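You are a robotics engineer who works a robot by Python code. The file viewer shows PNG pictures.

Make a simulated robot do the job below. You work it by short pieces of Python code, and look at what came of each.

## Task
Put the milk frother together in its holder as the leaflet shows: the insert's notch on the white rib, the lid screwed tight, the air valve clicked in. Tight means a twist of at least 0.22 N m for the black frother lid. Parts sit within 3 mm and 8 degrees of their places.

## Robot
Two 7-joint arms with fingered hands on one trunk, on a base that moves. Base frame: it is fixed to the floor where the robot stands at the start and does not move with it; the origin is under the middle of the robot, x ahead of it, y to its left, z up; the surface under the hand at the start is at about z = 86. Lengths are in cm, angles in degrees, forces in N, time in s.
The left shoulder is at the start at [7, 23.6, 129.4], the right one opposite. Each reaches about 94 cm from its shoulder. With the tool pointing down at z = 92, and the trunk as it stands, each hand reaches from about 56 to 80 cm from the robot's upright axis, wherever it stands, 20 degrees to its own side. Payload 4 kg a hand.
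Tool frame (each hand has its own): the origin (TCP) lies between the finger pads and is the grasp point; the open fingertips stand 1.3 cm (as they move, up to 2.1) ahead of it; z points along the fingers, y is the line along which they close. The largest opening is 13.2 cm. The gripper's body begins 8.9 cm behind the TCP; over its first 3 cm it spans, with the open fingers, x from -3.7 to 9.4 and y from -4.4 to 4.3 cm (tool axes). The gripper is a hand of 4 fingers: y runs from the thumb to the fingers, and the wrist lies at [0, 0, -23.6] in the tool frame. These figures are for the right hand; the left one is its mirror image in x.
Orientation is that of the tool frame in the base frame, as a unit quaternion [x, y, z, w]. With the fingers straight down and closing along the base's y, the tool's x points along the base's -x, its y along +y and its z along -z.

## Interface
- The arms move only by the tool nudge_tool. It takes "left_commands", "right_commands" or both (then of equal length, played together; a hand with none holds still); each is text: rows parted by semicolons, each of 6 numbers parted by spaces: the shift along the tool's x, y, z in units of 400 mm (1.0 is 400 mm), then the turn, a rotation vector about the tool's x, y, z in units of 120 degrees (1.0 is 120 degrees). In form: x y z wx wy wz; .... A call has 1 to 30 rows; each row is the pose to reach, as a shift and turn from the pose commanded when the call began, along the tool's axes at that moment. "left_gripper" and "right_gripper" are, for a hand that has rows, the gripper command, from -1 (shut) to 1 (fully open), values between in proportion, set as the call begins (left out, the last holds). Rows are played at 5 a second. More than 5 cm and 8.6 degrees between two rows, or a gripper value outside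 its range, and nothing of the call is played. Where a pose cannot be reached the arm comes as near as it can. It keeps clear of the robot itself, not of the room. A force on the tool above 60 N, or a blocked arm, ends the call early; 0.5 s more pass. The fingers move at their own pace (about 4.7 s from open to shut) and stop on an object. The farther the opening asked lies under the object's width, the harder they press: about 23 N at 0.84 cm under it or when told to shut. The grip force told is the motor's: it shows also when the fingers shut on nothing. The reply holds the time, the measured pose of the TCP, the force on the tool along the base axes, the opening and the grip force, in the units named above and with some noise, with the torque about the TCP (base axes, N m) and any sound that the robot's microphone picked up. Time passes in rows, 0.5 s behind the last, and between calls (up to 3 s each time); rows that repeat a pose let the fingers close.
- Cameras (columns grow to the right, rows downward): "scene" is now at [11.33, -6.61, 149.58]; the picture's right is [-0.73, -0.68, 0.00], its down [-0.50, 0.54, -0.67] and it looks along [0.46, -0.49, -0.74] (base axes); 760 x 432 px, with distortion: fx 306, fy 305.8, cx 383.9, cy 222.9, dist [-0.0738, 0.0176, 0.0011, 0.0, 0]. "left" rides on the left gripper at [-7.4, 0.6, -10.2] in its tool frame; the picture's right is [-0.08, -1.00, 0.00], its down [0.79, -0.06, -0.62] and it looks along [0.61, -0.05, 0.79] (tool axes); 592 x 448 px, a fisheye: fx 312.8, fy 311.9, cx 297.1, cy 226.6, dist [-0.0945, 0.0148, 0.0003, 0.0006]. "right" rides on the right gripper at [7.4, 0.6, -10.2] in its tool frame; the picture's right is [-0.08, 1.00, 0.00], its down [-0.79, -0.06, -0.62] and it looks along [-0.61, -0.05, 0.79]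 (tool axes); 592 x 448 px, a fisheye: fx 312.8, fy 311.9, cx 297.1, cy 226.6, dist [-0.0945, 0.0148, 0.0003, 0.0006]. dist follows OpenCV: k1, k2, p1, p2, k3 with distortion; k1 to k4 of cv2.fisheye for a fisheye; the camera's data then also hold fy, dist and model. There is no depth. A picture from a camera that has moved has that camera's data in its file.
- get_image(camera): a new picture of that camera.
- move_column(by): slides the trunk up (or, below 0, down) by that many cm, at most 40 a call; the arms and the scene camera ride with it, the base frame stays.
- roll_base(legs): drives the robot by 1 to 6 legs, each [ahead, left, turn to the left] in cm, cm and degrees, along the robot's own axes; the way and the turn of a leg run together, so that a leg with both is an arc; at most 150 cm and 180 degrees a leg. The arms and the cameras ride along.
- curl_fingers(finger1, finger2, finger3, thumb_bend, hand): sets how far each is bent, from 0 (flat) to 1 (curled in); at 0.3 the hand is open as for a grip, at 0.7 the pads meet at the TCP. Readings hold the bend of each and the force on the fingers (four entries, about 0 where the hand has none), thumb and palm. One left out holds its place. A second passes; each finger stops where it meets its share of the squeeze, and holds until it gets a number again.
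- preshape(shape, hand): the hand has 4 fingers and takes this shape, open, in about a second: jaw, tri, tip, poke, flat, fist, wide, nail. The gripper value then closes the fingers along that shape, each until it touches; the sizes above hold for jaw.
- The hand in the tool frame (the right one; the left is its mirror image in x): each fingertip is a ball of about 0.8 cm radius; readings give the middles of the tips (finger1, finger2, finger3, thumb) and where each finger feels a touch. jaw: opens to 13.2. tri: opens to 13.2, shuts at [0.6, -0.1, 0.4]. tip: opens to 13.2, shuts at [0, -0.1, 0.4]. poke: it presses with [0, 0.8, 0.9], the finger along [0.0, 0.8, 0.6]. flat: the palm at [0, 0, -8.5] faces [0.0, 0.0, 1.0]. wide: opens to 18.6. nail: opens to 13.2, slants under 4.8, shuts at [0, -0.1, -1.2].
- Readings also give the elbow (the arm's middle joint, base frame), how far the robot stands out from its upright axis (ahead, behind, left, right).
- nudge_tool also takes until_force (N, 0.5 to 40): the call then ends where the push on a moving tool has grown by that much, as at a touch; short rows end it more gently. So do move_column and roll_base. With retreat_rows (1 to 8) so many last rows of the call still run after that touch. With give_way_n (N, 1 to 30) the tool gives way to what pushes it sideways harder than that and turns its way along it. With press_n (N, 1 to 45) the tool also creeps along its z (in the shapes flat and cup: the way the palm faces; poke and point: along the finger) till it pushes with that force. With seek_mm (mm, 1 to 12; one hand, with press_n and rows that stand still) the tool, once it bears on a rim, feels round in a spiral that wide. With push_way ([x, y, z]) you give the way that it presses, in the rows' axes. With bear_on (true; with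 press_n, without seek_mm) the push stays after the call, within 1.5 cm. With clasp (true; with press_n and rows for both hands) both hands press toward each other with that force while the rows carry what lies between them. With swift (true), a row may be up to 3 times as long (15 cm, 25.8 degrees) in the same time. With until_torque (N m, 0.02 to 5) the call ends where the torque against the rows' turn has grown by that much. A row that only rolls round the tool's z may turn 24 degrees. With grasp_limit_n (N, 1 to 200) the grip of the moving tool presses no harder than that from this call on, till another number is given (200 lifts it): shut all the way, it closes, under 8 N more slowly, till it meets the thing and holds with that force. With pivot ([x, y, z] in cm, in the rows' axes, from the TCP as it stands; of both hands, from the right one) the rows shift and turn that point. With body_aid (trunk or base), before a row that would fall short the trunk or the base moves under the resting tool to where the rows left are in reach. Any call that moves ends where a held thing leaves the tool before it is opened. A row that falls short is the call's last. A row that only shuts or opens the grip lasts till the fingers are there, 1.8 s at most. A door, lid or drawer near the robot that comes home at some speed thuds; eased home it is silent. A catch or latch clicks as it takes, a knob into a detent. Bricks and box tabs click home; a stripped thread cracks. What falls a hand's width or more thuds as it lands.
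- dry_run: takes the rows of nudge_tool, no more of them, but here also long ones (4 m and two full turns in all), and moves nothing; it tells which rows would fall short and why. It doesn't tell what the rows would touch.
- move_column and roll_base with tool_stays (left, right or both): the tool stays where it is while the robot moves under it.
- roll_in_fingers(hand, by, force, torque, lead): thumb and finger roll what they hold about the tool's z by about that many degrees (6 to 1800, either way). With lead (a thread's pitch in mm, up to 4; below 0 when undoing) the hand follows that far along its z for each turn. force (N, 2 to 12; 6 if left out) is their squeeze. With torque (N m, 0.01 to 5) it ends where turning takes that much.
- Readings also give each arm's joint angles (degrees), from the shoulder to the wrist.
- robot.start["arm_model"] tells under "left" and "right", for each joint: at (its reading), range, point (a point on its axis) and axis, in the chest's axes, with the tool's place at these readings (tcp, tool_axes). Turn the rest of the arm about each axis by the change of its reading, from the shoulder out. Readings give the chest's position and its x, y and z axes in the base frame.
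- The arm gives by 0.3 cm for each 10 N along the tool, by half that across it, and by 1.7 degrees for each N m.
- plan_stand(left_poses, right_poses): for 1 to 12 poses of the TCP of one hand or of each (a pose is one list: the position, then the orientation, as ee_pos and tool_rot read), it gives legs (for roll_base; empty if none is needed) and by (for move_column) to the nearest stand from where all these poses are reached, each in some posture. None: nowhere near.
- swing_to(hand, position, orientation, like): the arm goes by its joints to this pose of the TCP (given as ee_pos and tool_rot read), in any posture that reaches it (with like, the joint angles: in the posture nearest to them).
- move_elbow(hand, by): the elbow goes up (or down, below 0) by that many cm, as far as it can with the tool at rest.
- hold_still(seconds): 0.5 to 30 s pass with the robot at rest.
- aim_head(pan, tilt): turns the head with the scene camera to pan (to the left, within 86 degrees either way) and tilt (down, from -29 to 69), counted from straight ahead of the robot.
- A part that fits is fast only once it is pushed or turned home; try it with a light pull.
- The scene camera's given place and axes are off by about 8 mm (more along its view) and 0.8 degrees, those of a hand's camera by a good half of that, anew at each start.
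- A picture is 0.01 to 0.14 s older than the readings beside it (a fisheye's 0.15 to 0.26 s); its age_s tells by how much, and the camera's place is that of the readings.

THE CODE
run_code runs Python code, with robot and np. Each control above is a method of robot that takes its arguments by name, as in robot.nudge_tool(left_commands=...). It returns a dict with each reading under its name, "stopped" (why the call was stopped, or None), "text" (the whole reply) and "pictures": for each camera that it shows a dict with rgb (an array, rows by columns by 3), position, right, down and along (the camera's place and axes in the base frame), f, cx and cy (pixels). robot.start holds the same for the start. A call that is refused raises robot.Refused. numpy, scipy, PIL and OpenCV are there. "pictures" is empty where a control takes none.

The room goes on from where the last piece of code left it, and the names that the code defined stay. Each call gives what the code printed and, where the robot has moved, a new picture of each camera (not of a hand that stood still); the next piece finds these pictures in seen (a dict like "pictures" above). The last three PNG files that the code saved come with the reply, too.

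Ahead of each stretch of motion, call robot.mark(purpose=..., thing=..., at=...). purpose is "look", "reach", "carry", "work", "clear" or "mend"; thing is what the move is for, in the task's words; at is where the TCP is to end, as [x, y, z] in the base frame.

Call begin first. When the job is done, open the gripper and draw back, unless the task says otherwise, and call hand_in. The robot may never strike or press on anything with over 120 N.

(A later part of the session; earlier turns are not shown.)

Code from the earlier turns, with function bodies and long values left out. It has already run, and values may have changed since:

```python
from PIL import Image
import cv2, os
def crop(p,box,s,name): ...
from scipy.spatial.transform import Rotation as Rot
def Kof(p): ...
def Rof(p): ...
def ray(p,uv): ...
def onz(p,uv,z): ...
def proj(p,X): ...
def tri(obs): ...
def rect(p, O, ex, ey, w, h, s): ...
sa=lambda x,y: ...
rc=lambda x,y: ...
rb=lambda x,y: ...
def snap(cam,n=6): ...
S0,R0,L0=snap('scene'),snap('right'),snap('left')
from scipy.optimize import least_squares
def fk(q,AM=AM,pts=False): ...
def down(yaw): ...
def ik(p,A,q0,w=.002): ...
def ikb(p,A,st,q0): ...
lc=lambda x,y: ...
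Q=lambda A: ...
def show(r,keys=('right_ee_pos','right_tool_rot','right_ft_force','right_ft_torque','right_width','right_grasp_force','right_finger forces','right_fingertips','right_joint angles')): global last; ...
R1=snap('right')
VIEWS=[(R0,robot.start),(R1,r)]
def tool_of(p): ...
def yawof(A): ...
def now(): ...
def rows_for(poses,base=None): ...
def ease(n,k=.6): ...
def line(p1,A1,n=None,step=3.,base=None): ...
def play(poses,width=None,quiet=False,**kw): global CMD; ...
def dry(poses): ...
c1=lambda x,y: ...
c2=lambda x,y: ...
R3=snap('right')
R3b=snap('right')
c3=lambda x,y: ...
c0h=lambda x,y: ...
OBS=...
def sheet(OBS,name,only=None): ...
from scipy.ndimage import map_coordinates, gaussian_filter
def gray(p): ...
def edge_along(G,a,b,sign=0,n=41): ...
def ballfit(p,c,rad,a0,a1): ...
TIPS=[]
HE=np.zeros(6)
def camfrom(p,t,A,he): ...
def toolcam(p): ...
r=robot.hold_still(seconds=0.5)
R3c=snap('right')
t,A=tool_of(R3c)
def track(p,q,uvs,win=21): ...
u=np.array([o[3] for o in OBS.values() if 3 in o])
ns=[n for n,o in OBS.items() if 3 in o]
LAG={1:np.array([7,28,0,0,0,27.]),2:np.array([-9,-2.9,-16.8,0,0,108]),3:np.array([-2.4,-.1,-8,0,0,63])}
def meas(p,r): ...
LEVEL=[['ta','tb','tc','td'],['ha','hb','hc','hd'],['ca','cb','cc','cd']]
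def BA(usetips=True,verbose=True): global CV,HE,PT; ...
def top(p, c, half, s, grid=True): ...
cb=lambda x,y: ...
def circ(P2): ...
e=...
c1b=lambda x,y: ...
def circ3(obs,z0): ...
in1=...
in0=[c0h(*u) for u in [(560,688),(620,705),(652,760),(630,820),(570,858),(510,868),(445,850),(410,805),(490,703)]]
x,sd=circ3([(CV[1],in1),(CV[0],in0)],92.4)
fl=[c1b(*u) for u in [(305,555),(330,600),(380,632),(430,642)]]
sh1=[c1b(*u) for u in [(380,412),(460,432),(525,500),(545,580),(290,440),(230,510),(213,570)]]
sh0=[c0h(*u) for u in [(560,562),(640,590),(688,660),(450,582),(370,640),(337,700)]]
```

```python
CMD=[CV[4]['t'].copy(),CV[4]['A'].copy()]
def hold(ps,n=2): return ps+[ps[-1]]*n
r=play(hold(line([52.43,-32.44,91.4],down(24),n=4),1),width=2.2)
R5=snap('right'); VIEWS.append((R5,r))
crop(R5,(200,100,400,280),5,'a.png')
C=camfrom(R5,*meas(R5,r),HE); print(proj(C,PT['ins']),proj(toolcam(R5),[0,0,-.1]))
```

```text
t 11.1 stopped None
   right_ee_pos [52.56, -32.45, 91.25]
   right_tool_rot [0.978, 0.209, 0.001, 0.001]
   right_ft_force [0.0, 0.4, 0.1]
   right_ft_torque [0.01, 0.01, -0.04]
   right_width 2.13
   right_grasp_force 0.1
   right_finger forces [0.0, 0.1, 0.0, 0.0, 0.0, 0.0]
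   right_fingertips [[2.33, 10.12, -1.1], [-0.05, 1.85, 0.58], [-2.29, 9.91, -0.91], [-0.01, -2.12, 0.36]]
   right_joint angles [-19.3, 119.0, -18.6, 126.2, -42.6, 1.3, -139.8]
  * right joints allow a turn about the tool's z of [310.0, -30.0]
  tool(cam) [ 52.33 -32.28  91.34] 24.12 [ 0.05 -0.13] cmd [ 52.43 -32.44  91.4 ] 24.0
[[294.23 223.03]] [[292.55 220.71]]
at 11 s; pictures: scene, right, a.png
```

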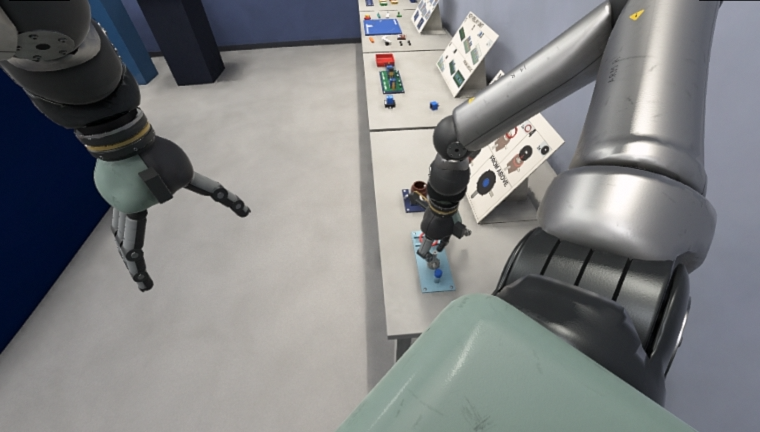

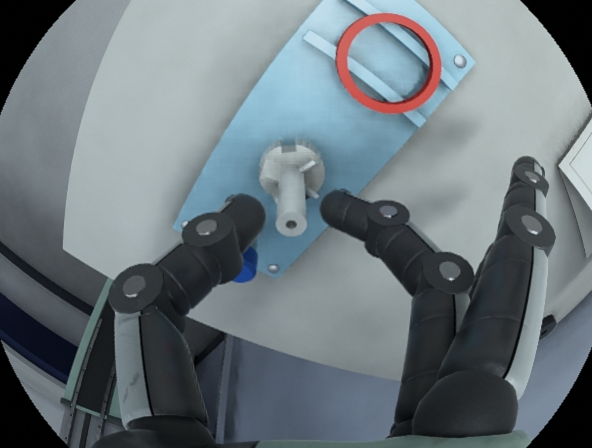

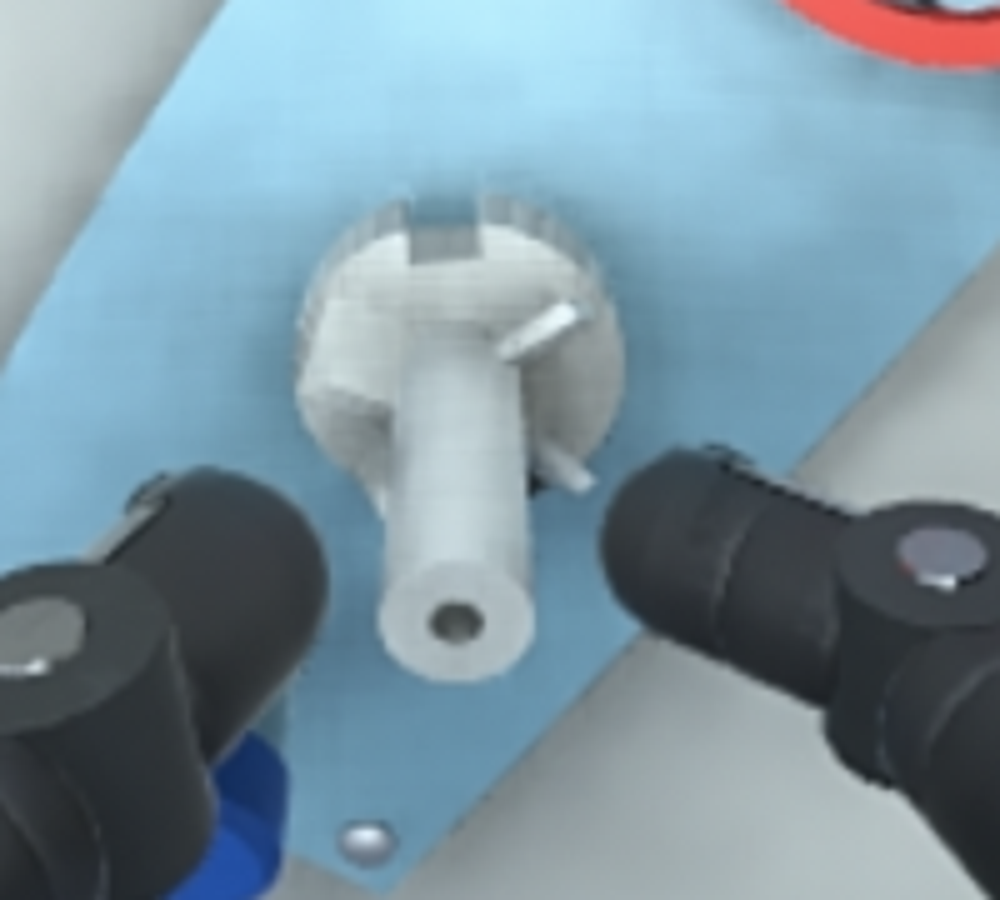

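```python
c5=lambda x,y:(200+x/5-.5,100+y/5-.5)
OBS['ins'][5]=c5(457,622);OBS['ta'][5]=c5(369,844);OBS['ca'][5]=c5(388,893)
r=play([tuple(CMD)]*4,width=0,grasp_limit_n=10)
R6=snap('right')
crop(R6,(230,120,360,260),8,'a.png')
print(r['text'])
```

```text
t 13.2 stopped None
   right_ee_pos [52.54, -32.45, 91.25]
   right_tool_rot [0.978, 0.209, 0.001, 0.001]
   right_ft_force [-0.1, 0.2, 1.0]
   right_ft_torque [0.03, 0.04, 0.02]
   right_width 0.74
   right_grasp_force 3.9
   right_finger forces [0.0, 3.8, 0.0, 0.0, 3.9, 0.0]
   right_fingertips [[2.32, 9.05, -0.16], [0.05, 1.11, 0.43], [-2.32, 8.77, -0.12], [-0.03, -1.31, 0.4]]
   right_joint angles [-19.3, 119.0, -18.6, 126.2, -42.6, 1.3, -139.8]
  * left_mean force [-0.1, 0.09, -0.08]
  * right_mean force [-0.07, 0.06, 0.01]
  * right_touch [None, [-0.22, 0.58, 0.47], None, [-0.31, -0.65, 0.41]]
  * right joints allow a turn about the tool's z of [310.0, -30.0]
  tool(cam) [ 52.3  -32.29  91.33] 24.09 [ 0.03 -0.13] cmd [ 52.43 -32.44  91.4 ] 24.0
t: 13.2
left_ee_pos: [47.9, 9.6, 119.12]
left_tool_rot: [-0.235, 0.972, 0.0, -0.002]
left_ft_force: [-0.2, 0.0, 0.4]
left_mean force: [-0.1, 0.09, -0.08]
left_ft_torque: [0.0, -0.05, 0.03]
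left_width: 13.17
left_grasp_force: 0.1
left_shape: jaw
left_bend: [0.3, 0.3, 0.3, 0.3]
left_finger forces: [0.1, 0.1, 0.0, 0.1, 0.0, 0.0]
left_fingertips: [[-2.39, 7.51, 0.46], [0.02, 7.45, 0.5], [2.35, 7.38, 0.53], [-0.01, -7.65, 0.41]]
left_joint angles: [140.9, -3.8, -119.1, 89.4, -56.8, 51.0, -84.7]
left_elbow: [20.1, 23.77, 155.56]
right_ee_pos: [52.54, -32.45, 91.25]
right_tool_rot: [0.978, 0.209, 0.001, 0.001]
right_ft_force: [-0.1, 0.2, 1.0]
right_mean force: [-0.07, 0.06, 0.01]
right_ft_torque: [0.03, 0.04, 0.02]
right_width: 0.74
right_grasp_force: 3.9
right_shape: tip
right_bend: [0.14, 0.68, 0.16, 0.68]
right_finger forces: [0.0, 3.8, 0.0, 0.0, 3.9, 0.0]
right_fingertips: [[2.32, 9.05, -0.16], [0.05, 1.11, 0.43], [-2.32, 8.77, -0.12], [-0.03, -1.31, 0.4]]
right_touch: [-, [-0.22, 0.58, 0.47], -, [-0.31, -0.65, 0.41]]
right_joint angles: [-19.3, 119.0, -18.6, 126.2, -42.6, 1.3, -139.8]
right_elbow: [40.44, -47.91, 143.46]
right joints allow a turn about the tool's z of: [310.0, -30.0]
trunk travel left (down, up): [-77.3, 16.7]
robot x, y, heading: [2.27, -6.35, 27.3]
stands out: [58.1, 28.8, 29.7, 62.9]
chest position: [2.45, -6.46, 129.35]
chest axes: [[0.8887, 0.4585, -0.0027], [-0.4585, 0.8887, 0.0021], [0.0034, -0.0006, 1.0]]
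head pan, tilt: [-47.0, 47.4]
at 13 s; pictures: scene, right, a.png
```

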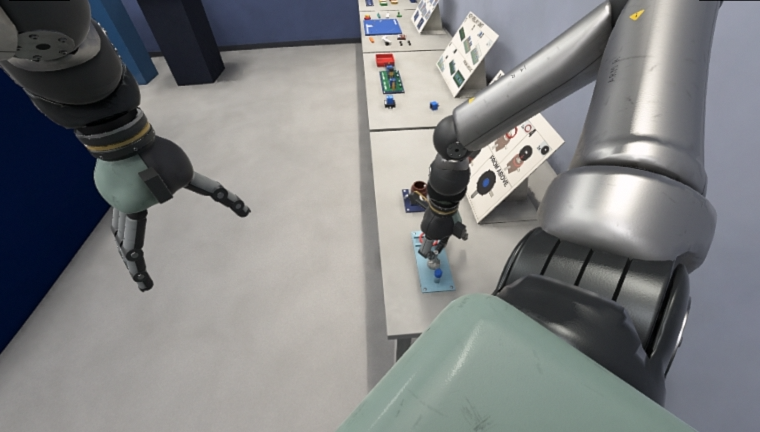

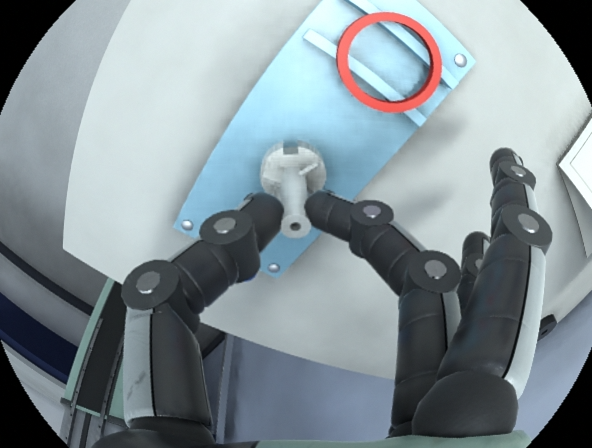

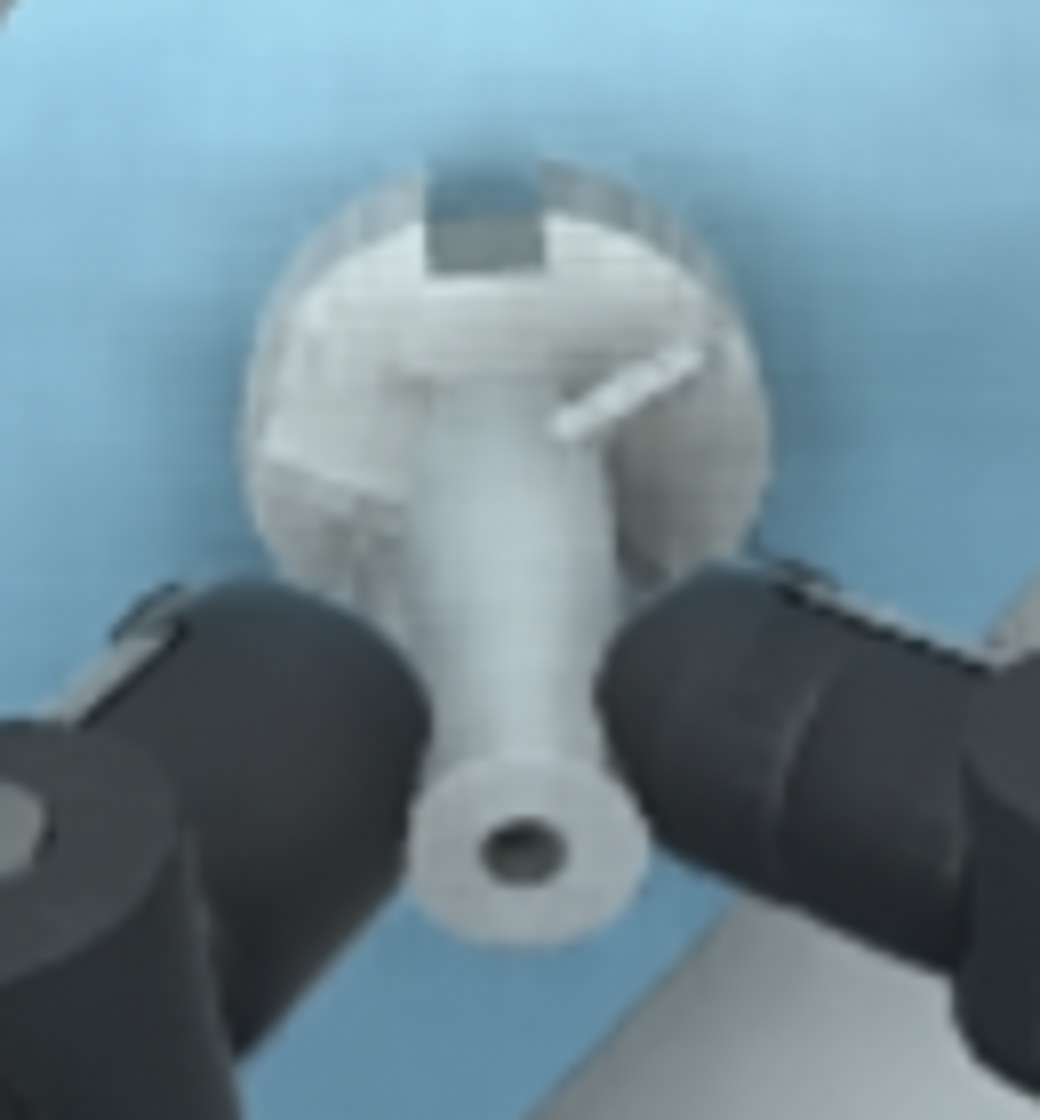

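```python
r=robot.hold_still(seconds=0.5); show(r)
R6b=snap('right')
crop(R6b,(230,120,360,260),8,'a.png')
c6=lambda x,y:(230+x/8-.5,120+y/8-.5)
u=np.array([c6(524,852),c6(485,270),(273,267),(460,60)]); print(track(R6,R6b,u,11)-u)
```

```text
t 13.7 stopped None
   right_ee_pos [52.54, -32.45, 91.25]
   right_tool_rot [0.978, 0.209, 0.001, 0.001]
   right_ft_force [-0.9, -0.3, -0.2]
   right_ft_torque [0.03, 0.01, 0.01]
   right_width 0.74
   right_grasp_force 4.3
   right_finger forces [0.0, 3.8, 0.0, 0.1, 3.9, 0.1]
   right_fingertips [[2.37, 8.66, -0.08], [0.05, 1.11, 0.43], [-2.32, 8.77, -0.12], [-0.03, -1.31, 0.4]]
   right_joint angles [-19.3, 119.0, -18.6, 126.2, -42.6, 1.3, -139.8]
  * left_mean force [-0.3, 0.38, -0.12]
  * right_mean force [-0.13, -0.41, -0.22]
  * right_touch [None, [-0.14, 0.65, 0.45], None, [-0.31, -0.7, 0.36]]
[[-0.02 -0.02]
 [ 0.4  -0.01]
 [ 0.01  0.03]
 [-0.02  0.02]]
at 14 s; pictures: scene, a.png
```

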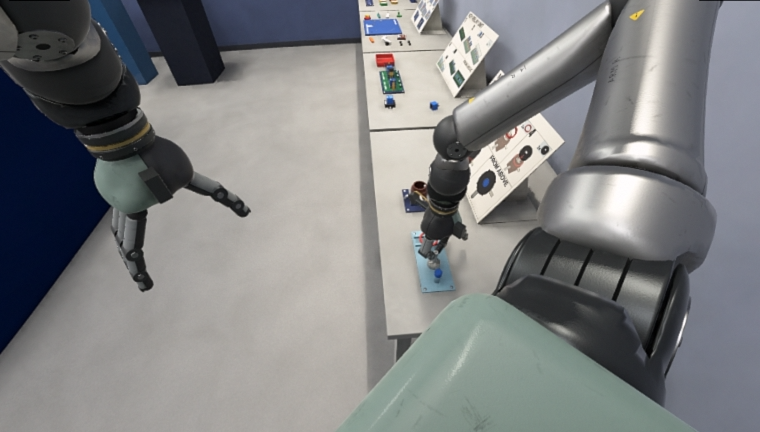

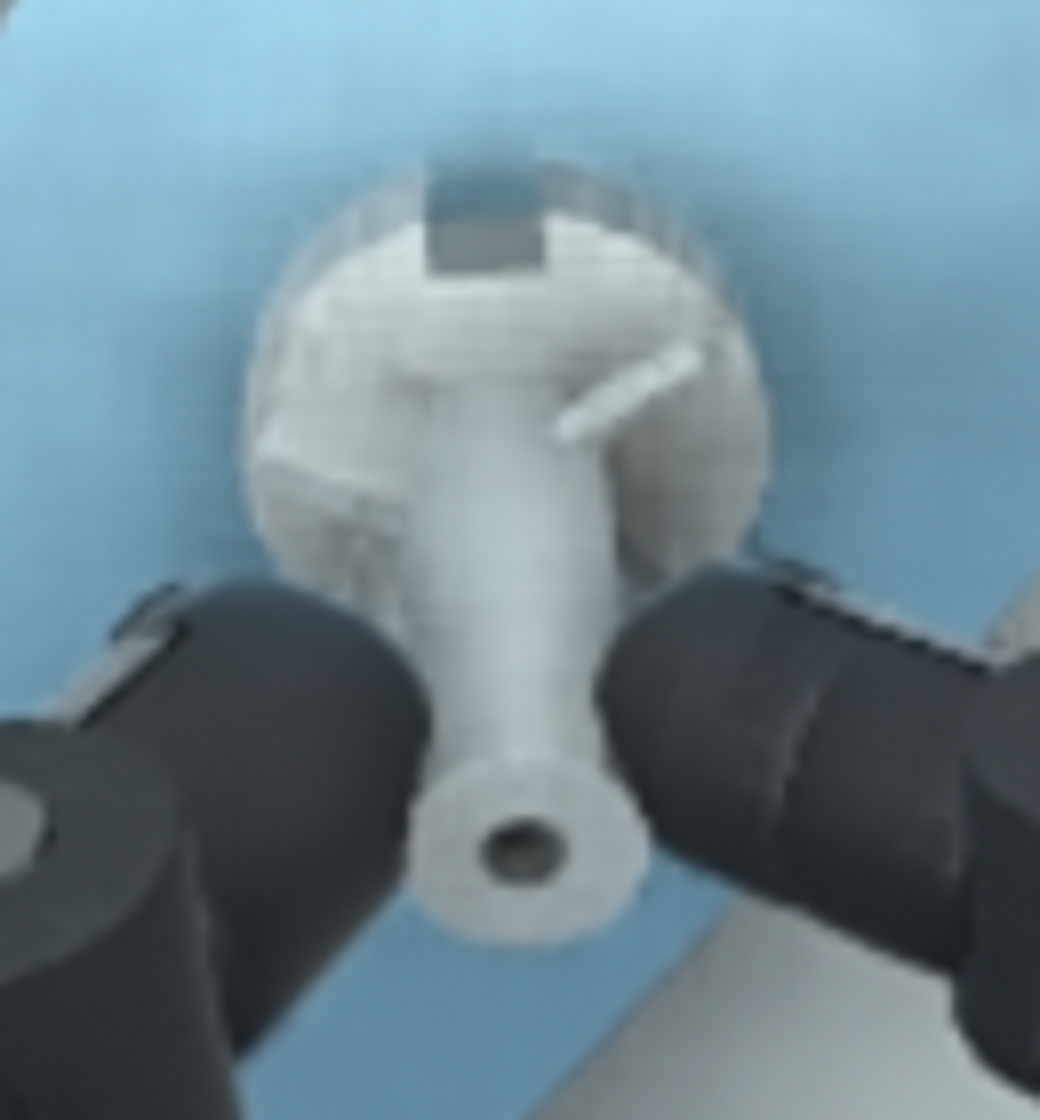

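```python
def bez(pts,s):
    P_=np.array(pts,float)
    while len(P_)>1: P_=(1-s)*P_[:-1]+s*P_[1:]
    return P_[0]
def curve(pts,y0,y1,n,k=.8,yk=(0,1)):
    out=[]
    for i,s in enumerate(ease(n,k)):
        u=np.clip(((i+1)/n-yk[0])/(yk[1]-yk[0]),0,1); u=.5*u+.5*(3*u*u-2*u**3)
        out.append((bez(pts,s),down(y0+(y1-y0)*u)))
    return out
def chk(ps):
    q=[tuple(CMD)]+ps
    print('max step',max(np.linalg.norm(a[0]-b[0]) for a,b in zip(q,q[1:])).round(2),round(max(np.degrees(Rot.from_matrix(a[1].T@b[1]).magnitude()) for a,b in zip(q,q[1:])),2),len(ps)); dry(ps)
goal=[75.25,-39.1,99.2]
ps=hold(curve([CMD[0],[52.43,-32.44,101],[70,-37.5,102],goal],24,-105,23,yk=(.08,1)))
chk(ps)
robot.mark(purpose='carry',thing='insert',at=[75.25,-39.1,94.2])
r=play(ps)
R7=snap('right'); VIEWS.append((R7,r)); print(len(VIEWS)-1)
crop(R7,(200,50,400,260),5,'a.png')
crop(R7,(230,120,360,260),8,'b.png')
```

```text
max step 1.96 7.62 25
every row is in reach
right fingertips at the last pose, as now bent (base frame): [[66.3, -39.0, 99.3], [74.2, -38.7, 98.8], [67.4, -34.5, 99.3], [76.6, -39.3, 98.9]]
t 19.1 stopped None
   right_ee_pos [75.41, -39.04, 99.27]
   right_tool_rot [-0.61, 0.793, 0.001, 0.004]
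   right_ft_force [0.4, -1.1, -1.0]
   right_ft_torque [0.01, 0.0, -0.01]
   right_width 0.74
   right_grasp_force 4.8
   right_finger forces [0.1, 3.9, 0.0, 0.1, 3.9, 0.0]
   right_fingertips [[2.28, 8.5, 0.01], [0.05, 1.11, 0.43], [-2.32, 8.77, -0.12], [-0.03, -1.31, 0.4]]
   right_joint angles [-46.6, 123.9, 12.1, 73.0, -56.9, 32.6, -36.9]
  * left_mean force [0.2, -0.15, 0.03]
  * right_mean force [-0.04, 0.07, 0.13]
  * right_touch [None, [-0.22, 0.62, 0.42], None, [-0.22, -0.63, 0.45]]
  * right joints allow a turn about the tool's z of [220.0, -170.0]
  tool(cam) [ 75.29 -38.93  99.33] -105.01 [0.28 0.32] cmd [ 75.25 -39.1   99.2 ] -105.0
6
at 19 s; pictures: scene, right, a.png, b.png
```

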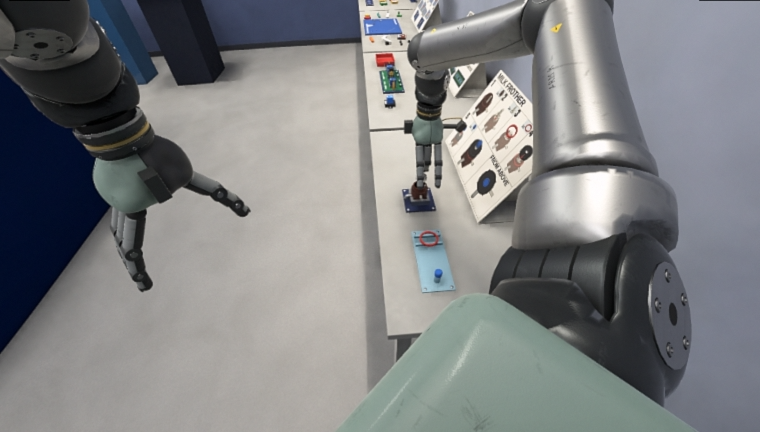

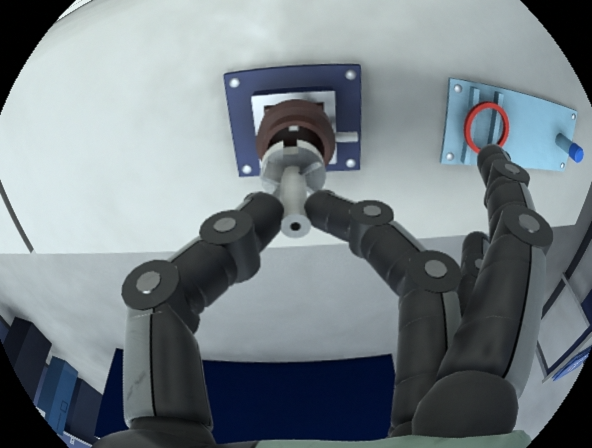

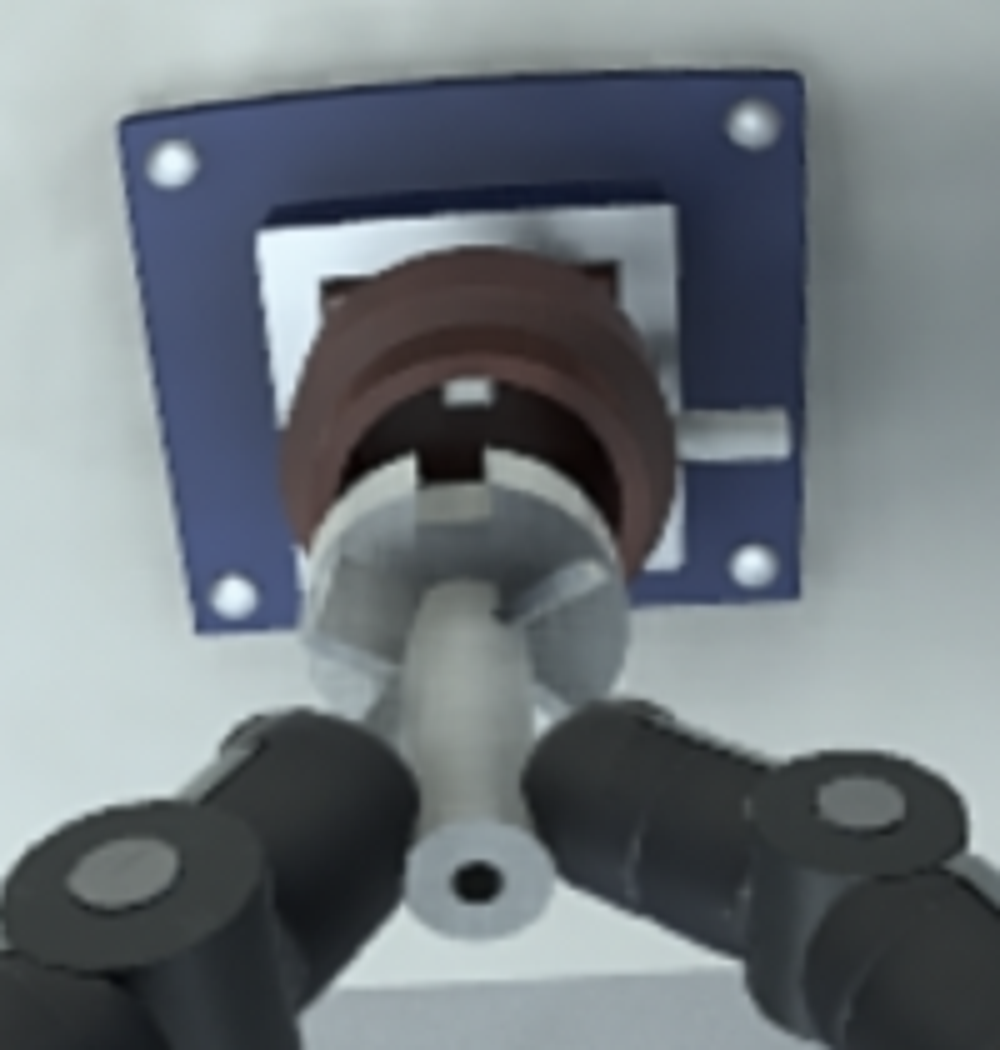

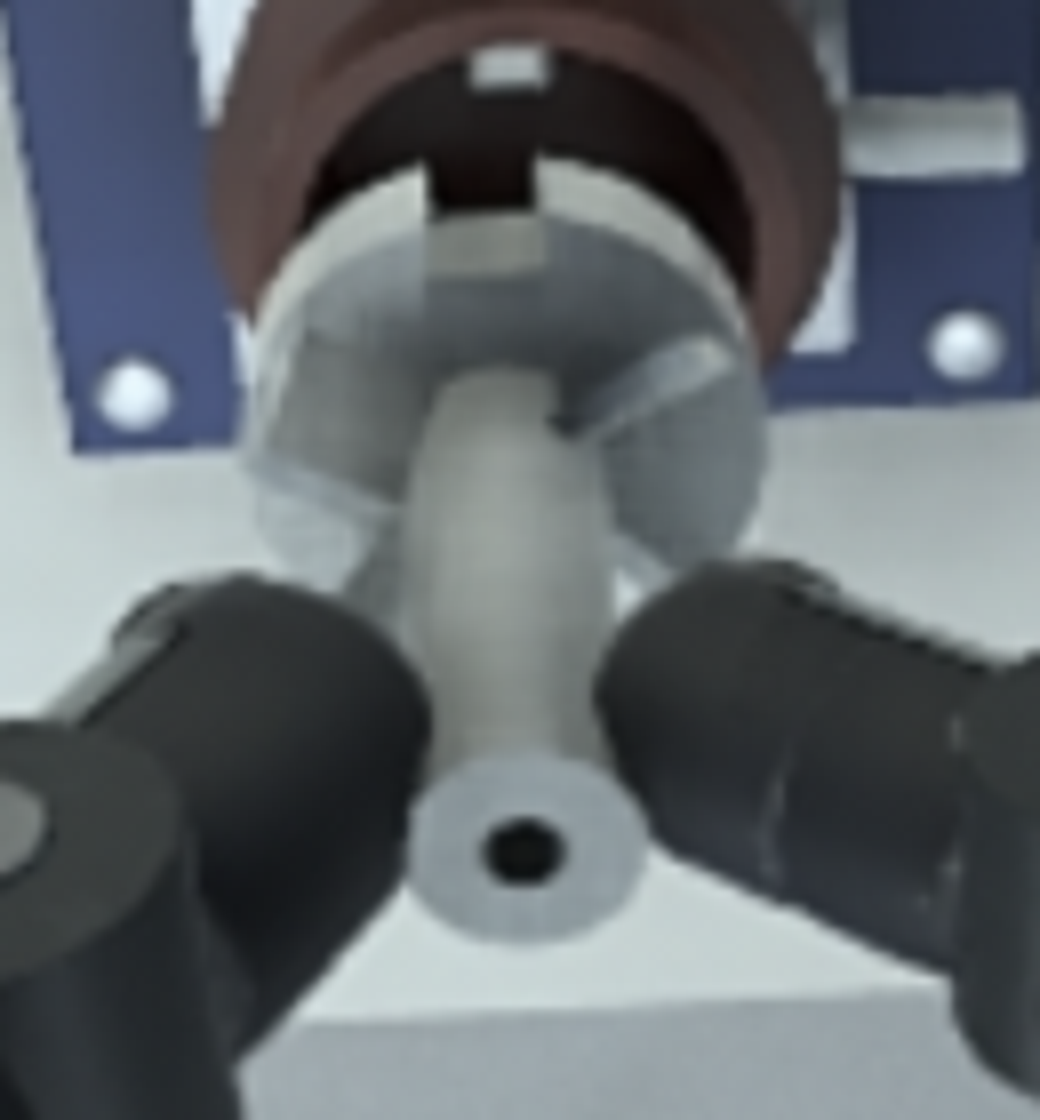

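```python
c7=lambda x,y:(200+x/5-.5,50+y/5-.5)
def blob(p,uv,rad,sign=1):
    # centre of a round feature by fitting an ellipse to its edge
    G=gray(p);c=np.array(uv,float)
    for it in range(2):
        E=[edge_along(G,c+d*rad*.5,c+d*rad*1.5,sign)[0] for d in [np.array([np.cos(a),np.sin(a)]) for a in np.linspace(0,2*np.pi,24,endpoint=False)]]
        c=np.array(cv2.fitEllipse(np.array(E,np.float32))[0])
    return tuple(c)
OBS['hc'][6]=c7(172,165);OBS['ha'][6]=c7(753,125);OBS['hb'][6]=c7(754,566);OBS['hd'][6]=c7(234,597)
for n,v,uv in [('tc',6,(457.3,88.5)),('td',6,(449.8,156.3)),('tb',6,(562.3,165.2)),('ta',6,(573,115)),('tc',5,(460,60.5)),('cc',5,(474.5,62)),('tab1',5,(62,249))]: OBS[n][v]=uv
sheet(OBS,'a.png',only=[5,6])
im=R7['rgbf'][85:185,245:345]; im=(255*(im/255)**.6).astype(np.uint8); Image.fromarray(im).resize((1100,1100),Image.BICUBIC).save('b.png')
```

```text
at 19 s; pictures: a.png, b.png
```

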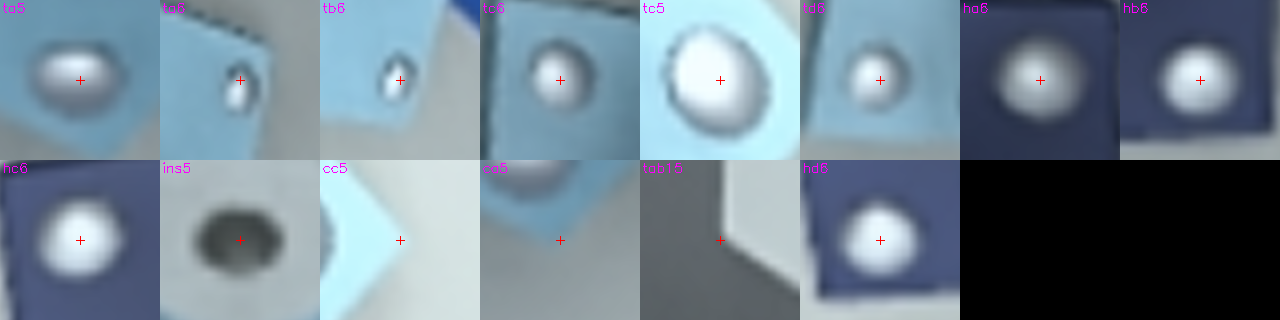

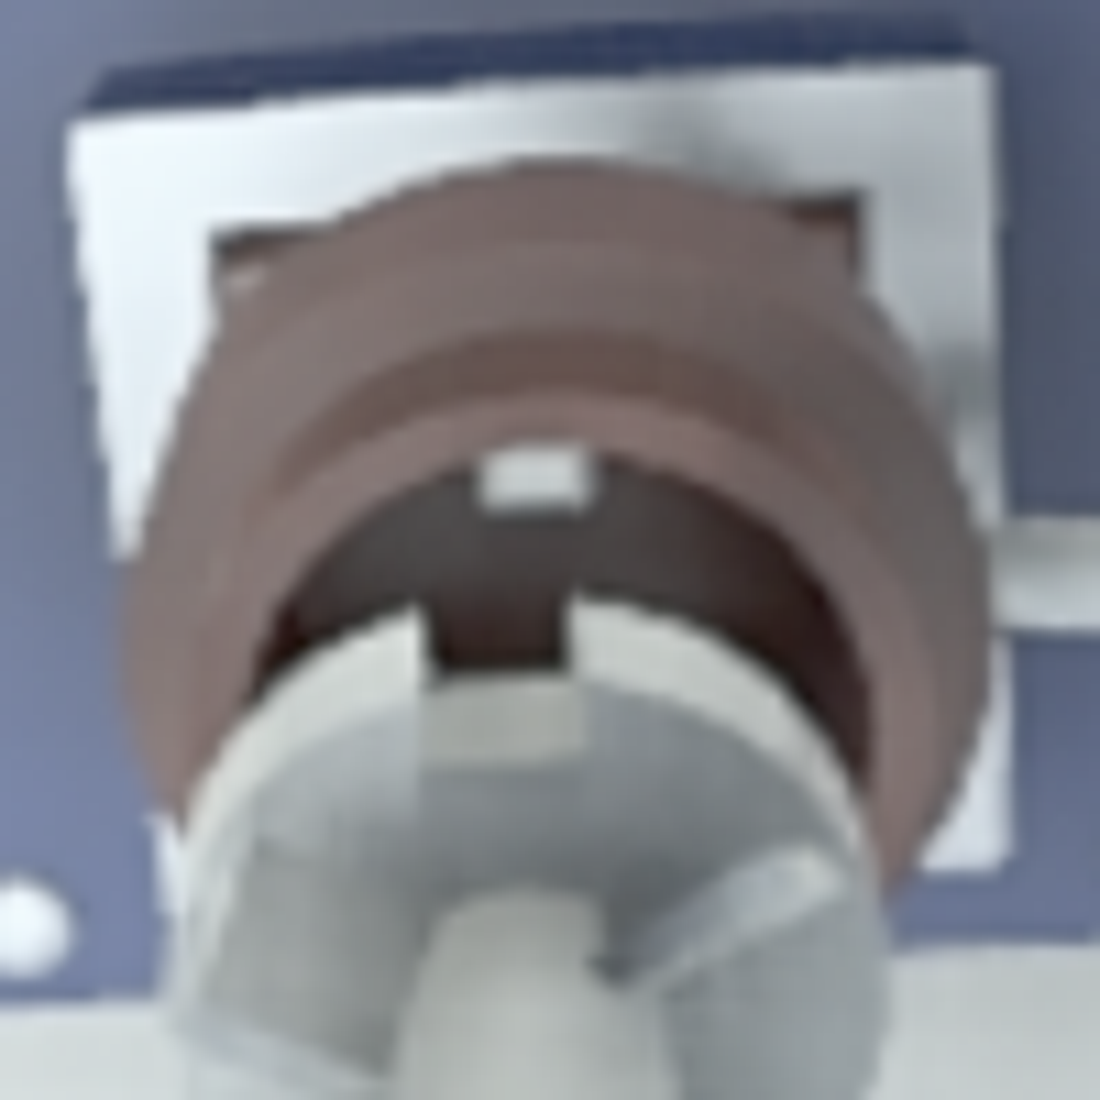

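```python
OBS['ta'][6]=(573.1,116);OBS['tb'][6]=(562.1,165.1);OBS['tc'][6]=(457.7,88.1);OBS['td'][6]=(450,156);OBS['tc'][5]=(459.7,60.7);OBS['cc'][5]=(474.8,61);OBS['tab1'][5]=(62.3,249);OBS['ta'][5]=(OBS['ta'][5][0]-.3,OBS['ta'][5][1])
BA()
c7b=lambda x,y:(245+x/11-.5,85+y/11-.5)
in6=[c7b(*u) for u in [(255,680),(290,600),(350,525),(420,475),(470,457),(620,452),(700,482),(780,545),(840,625),(870,720),(870,790)]]
out6=[c7b(*u) for u in [(270,500),(350,440),(440,402),(550,386),(660,397),(750,435),(830,500)]]
x,sd=circ3([(CV[1],in1),(CV[0],in0),(CV[6],in6)],92.4); print('rim inner',x,sd)
HC=np.mean([PT[n] for n in ('ha','hb','hc','hd')],0); print('holder centre',HC, 'dir',np.degrees(np.arctan2(*(PT['ha']+PT['hc']-PT['hb']-PT['hd'])[1::-1])))
for z in (92.1,92.3,92.5,92.7):
    x,sd=circ(onz(CV[6],in6,z)); rb_=onz(CV[6],[c7b(482,508),c7b(592,503),c7b(480,455),c7b(590,447)],z)[:,:2]-x[:2]
    print(z,x,round(sd,3),'outer r',np.linalg.norm(onz(CV[6],out6,z)[:,:2]-x[:2],axis=1).mean().round(2),'rib',np.degrees(np.arctan2(rb_[:,1],rb_[:,0])),np.linalg.norm(rb_,axis=1),np.linalg.norm(rb_[0]-rb_[1]).round(2))
print('tool5',CV[5]['t'],'tool6',CV[6]['t'],yawof(CV[6]['A']),CV[6]['A'][:2,2]*57.3)
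# disc bottom edge, as it stood on the tray (view 5 pose) 
db=[c7b(*u) for u in [(190,835),(225,745),(280,675),(350,625),(415,600),(578,592),(660,607),(740,652),(810,725),(860,810)]]
zt=PT['cc'][2]
x,sd=circ(onz(CV[5],db,zt)); print('disc on tray',x,sd)
nb=onz(CV[5],[c7b(420,598),c7b(575,592),c7b(432,677),c7b(570,670)],zt); n=nb[:,:2]-x[:2]; print(np.degrees(np.arctan2(n[:,1],n[:,0])),np.linalg.norm(n,axis=1),np.linalg.norm(n[2]-n[3]))
T56=lambda X:CV[6]['t']+CV[6]['A']@CV[5]['A'].T@(np.array(X)-CV[5]['t'])
print('disc now',T56([x[0],x[1],zt]),'notch now',T56(nb[2:].mean(0)),'top',T56(onz(CV[5],c6(524,852),PT['ins'][2])))
print('before grip',onz(CV[5],[c5(408,200),c5(480,193)],zt),nb)
```

```text
HE [-0.14  0.07  0.34  0.13  0.3   0.58] sd [0.06 0.04 0.07 0.13 0.14 0.17] cost 69.7 dof 88
[[ 0.06  0.05 -0.    0.06 -0.02 -0.04 -0.  ]
 [-0.12  0.05  0.06  0.04  0.11 -0.08  1.24]
 [ 0.03  0.08  0.03  0.06  0.02  0.03 -2.  ]
 [-0.08 -0.01 -0.01 -0.01 -0.03 -0.01  1.09]
 [ 0.01 -0.01 -0.03  0.01  0.04 -0.12 -0.  ]
 [ 0.03 -0.08  0.02  0.    0.01  0.05  0.  ]
 [ 0.03 -0.07 -0.06 -0.06 -0.08  0.26 -0.  ]]
ta [ 44.92 -33.67  86.58] 0.22
tb [ 46.63 -27.5   86.59] 0.24
tc [ 61.67 -38.31  86.58] 0.4
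td [ 63.39 -32.14  86.59] 0.29
ha [ 70.32 -41.19  86.7 ] 0.14
hb [ 72.31 -34.05  86.69] 0.14
hc [ 78.43 -43.44  86.7 ] 0.25
ins [ 52.41 -32.4   91.54] 0.29
cc [ 62.24 -39.26  86.49] 0.56
cd [ 64.29 -31.53  86.5 ] 0.59
ca [ 43.95 -34.24  86.49] 0.32
tab1 [ 39.39 -15.52  86.19] 0.48
hd [ 80.43 -36.31  86.69] 0.26
rim inner [ 75.34 -38.79  92.27   1.65] 0.59
holder centre [ 75.37 -38.75  86.7 ] dir -105.61158327665974
92.1 [ 75.36 -38.73   1.67] 0.029 outer r 2.04 rib [ -92.67 -116.53  -95.4  -114.81] [1.4  1.38 1.7  1.7 ] 0.57
92.3 [ 75.33 -38.81   1.65] 0.029 outer r 2.01 rib [ -92.67 -116.53  -95.4  -114.81] [1.38 1.36 1.68 1.68] 0.57
92.5 [ 75.3  -38.9    1.63] 0.028 outer r 1.99 rib [ -92.67 -116.53  -95.4  -114.81] [1.37 1.35 1.66 1.66] 0.56
92.7 [ 75.27 -38.98   1.61] 0.028 outer r 1.96 rib [ -92.67 -116.53  -95.4  -114.81] [1.35 1.33 1.64 1.64] 0.55
tool5 [ 52.48 -32.45  91.31] tool6 [ 75.38 -39.06  99.24] -104.67651760409373 [0.36 0.29]
disc on tray [ 52.39 -32.46   1.63] 0.01154033322119148
[36.13 10.98 39.37  9.3 ] [1.64 1.61 1.24 1.21] 0.6373337412070423
disc now [ 75.46 -38.96  94.41] notch now [ 75.17 -40.1   94.41] top [ 75.34 -38.87  99.46]
before grip [[ 53.66 -31.43  86.49]
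 [ 53.96 -32.09  86.49]] [[ 53.72 -31.49  86.49]
 [ 53.97 -32.15  86.49]
 [ 53.35 -31.67  86.49]
 [ 53.59 -32.26  86.49]]
at 19 s; pictures: none, as the robot has not moved
```

```python
BC=np.array([75.35,-38.78]); ZR=92.25
DT=CV[5]['A'].T@(np.array([x[0],x[1],zt])-CV[5]['t'])   # disc bottom centre in tool
TT=CV[5]['A'].T@(onz(CV[5],c6(524,852),PT['ins'][2])-CV[5]['t'])
print(DT,TT)
def upright(A,axis_tool,frac=1.):
    a=A@axis_tool; a/=np.linalg.norm(a); return Rot.from_rotvec(frac*np.cross(a,[0,0,1.])).as_matrix()@A
AI=upright(down(-105.3),TT-DT,.8)
CMD=[CV[6]['t'].copy(),CV[6]['A'].copy()]
r=play(hold(line(np.r_[BC,ZR+.35]-AI@DT,AI,n=4),1))
R8=snap('right'); VIEWS.append((R8,r))
def gcrop(p,box,s,name,g=.6):
    im=p['rgbf'][box[1]:box[3],box[0]:box[2]]; im=(255*(im/255)**g).astype(np.uint8); Image.fromarray(im).resize((int(im.shape[1]*s),int(im.shape[0]*s)),Image.BICUBIC).save(name)
gcrop(R8,(245,105,345,205),11,'b.png')
def addview(v,names,prev):
    p,r=VIEWS[v]; C=camfrom(p,*meas(p,r),HE)
    for n in names:
        uv=proj(C,PT[n])[0]; rad=.42/np.linalg.norm(PT[n]-C['position'])*312
        if n[0]=='h': uv=blob(p,blob(p,uv,rad,-1),rad,-1)
        OBS[n][v]=tuple(uv)
addview(7,['ha','hb','hc','hd'],6); sheet(OBS,'a.png',only=[7])
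BA(verbose=False); print(CV[7]['t']+CV[7]['A']@DT)
```

```text
[-0.09 -0.03  4.82] [-0.17  0.08 -0.23]
t 20.2 stopped None
   right_ee_pos [75.32, -38.8, 97.44]
   right_tool_rot [-0.605, 0.796, 0.008, -0.002]
   right_ft_force [0.7, -0.6, 0.5]
   right_ft_torque [-0.05, -0.02, -0.01]
   right_width 0.74
   right_grasp_force 5.0
   right_finger forces [0.0, 3.8, 0.0, 0.0, 3.7, 0.0]
   right_fingertips [[2.28, 8.5, 0.01], [0.05, 1.11, 0.43], [-2.32, 8.77, -0.12], [-0.03, -1.31, 0.4]]
   right_joint angles [-50.4, 124.2, 13.1, 71.3, -55.0, 33.6, -35.8]
  * right_touch [None, [-0.22, 0.58, 0.52], None, [-0.19, -0.58, 0.42]]
  * right joints allow a turn about the tool's z of [220.0, -170.0]
  tool(cam) [ 75.29 -38.77  97.58] -105.64 [-0.82  0.83] cmd [ 75.36 -38.94  97.42] -105.31
HE [-0.13  0.05  0.35  0.09  0.38  0.46] sd [0.06 0.04 0.07 0.12 0.14 0.16] cost 112.7 dof 96
[ 75.33 -38.74  92.62]
at 20 s; pictures: scene, right, b.png, a.png
```

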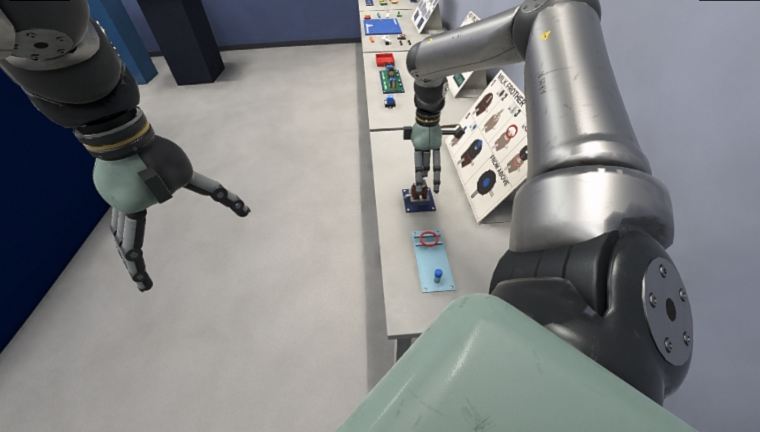

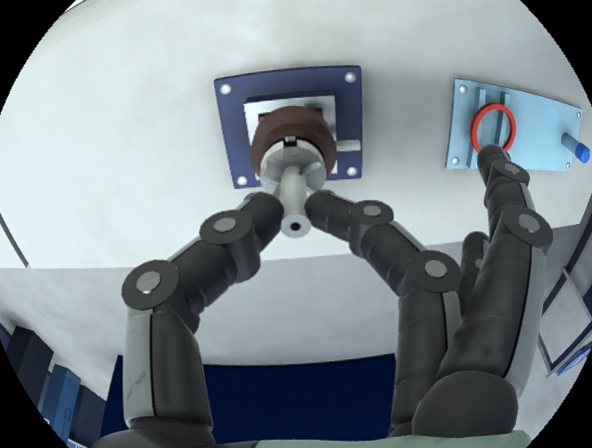

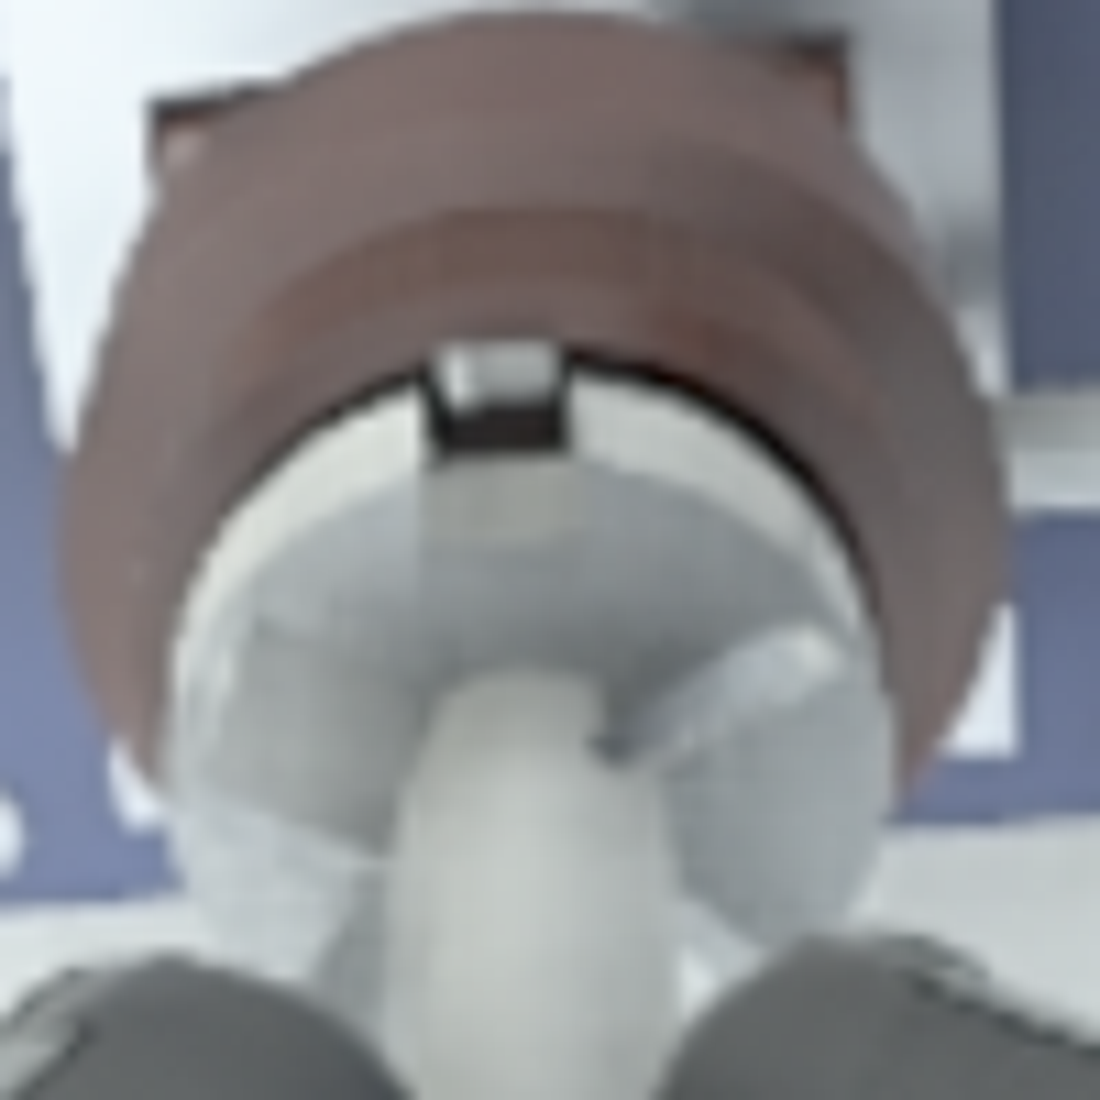

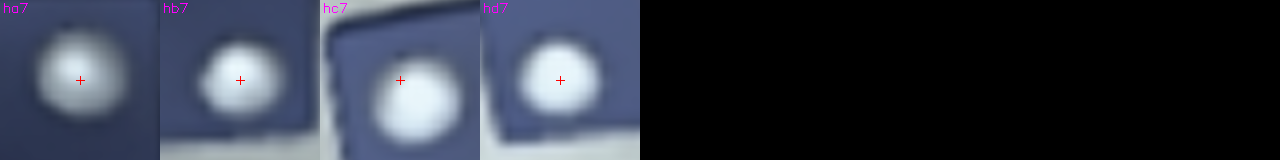

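```python
def adj(n,v,dx,dy): OBS[n][v]=(OBS[n][v][0]+dx,OBS[n][v][1]+dy)
adj('hc',7,2.1,2.5);adj('ha',7,.2,-.7);adj('hd',7,0,-.4)
p0=CMD[0]+CMD[1]@np.array([-.03,.02,0]);A0=CMD[1]
ps=[(p0-[0,0,d],A0) for d in (.15,.35,.6,.9,1.25,1.6,1.95,2.3,2.6,2.85,3.05,3.2,3.35,3.5)]
r=play(ps,until_force=2.5)
R9=snap('right')
gcrop(R9,(225,120,365,260),8,'b.png')
```

```text
t 23.4 stopped None
   right_ee_pos [75.29, -38.91, 94.01]
   right_tool_rot [-0.605, 0.796, 0.008, -0.002]
   right_ft_force [-0.8, 0.7, -0.2]
   right_ft_torque [-0.01, 0.01, -0.03]
   right_width 0.75
   right_grasp_force 4.4
   right_finger forces [0.0, 3.8, 0.0, 0.0, 3.8, 0.0]
   right_fingertips [[2.28, 8.5, 0.01], [0.05, 1.11, 0.43], [-2.32, 8.77, -0.12], [-0.03, -1.31, 0.4]]
   right_joint angles [-55.7, 123.8, 14.6, 70.4, -50.8, 32.4, -34.1]
  * right_touch [None, [-0.17, 0.61, 0.58], None, [-0.26, -0.58, 0.48]]
  * right joints allow a turn about the tool's z of [210.0, -180.0]
  tool(cam) [ 75.29 -38.83  93.98] -105.69 [-0.72  0.7 ] cmd [ 75.35 -38.91  93.92] -105.31
at 23 s; pictures: scene, right, b.png
```

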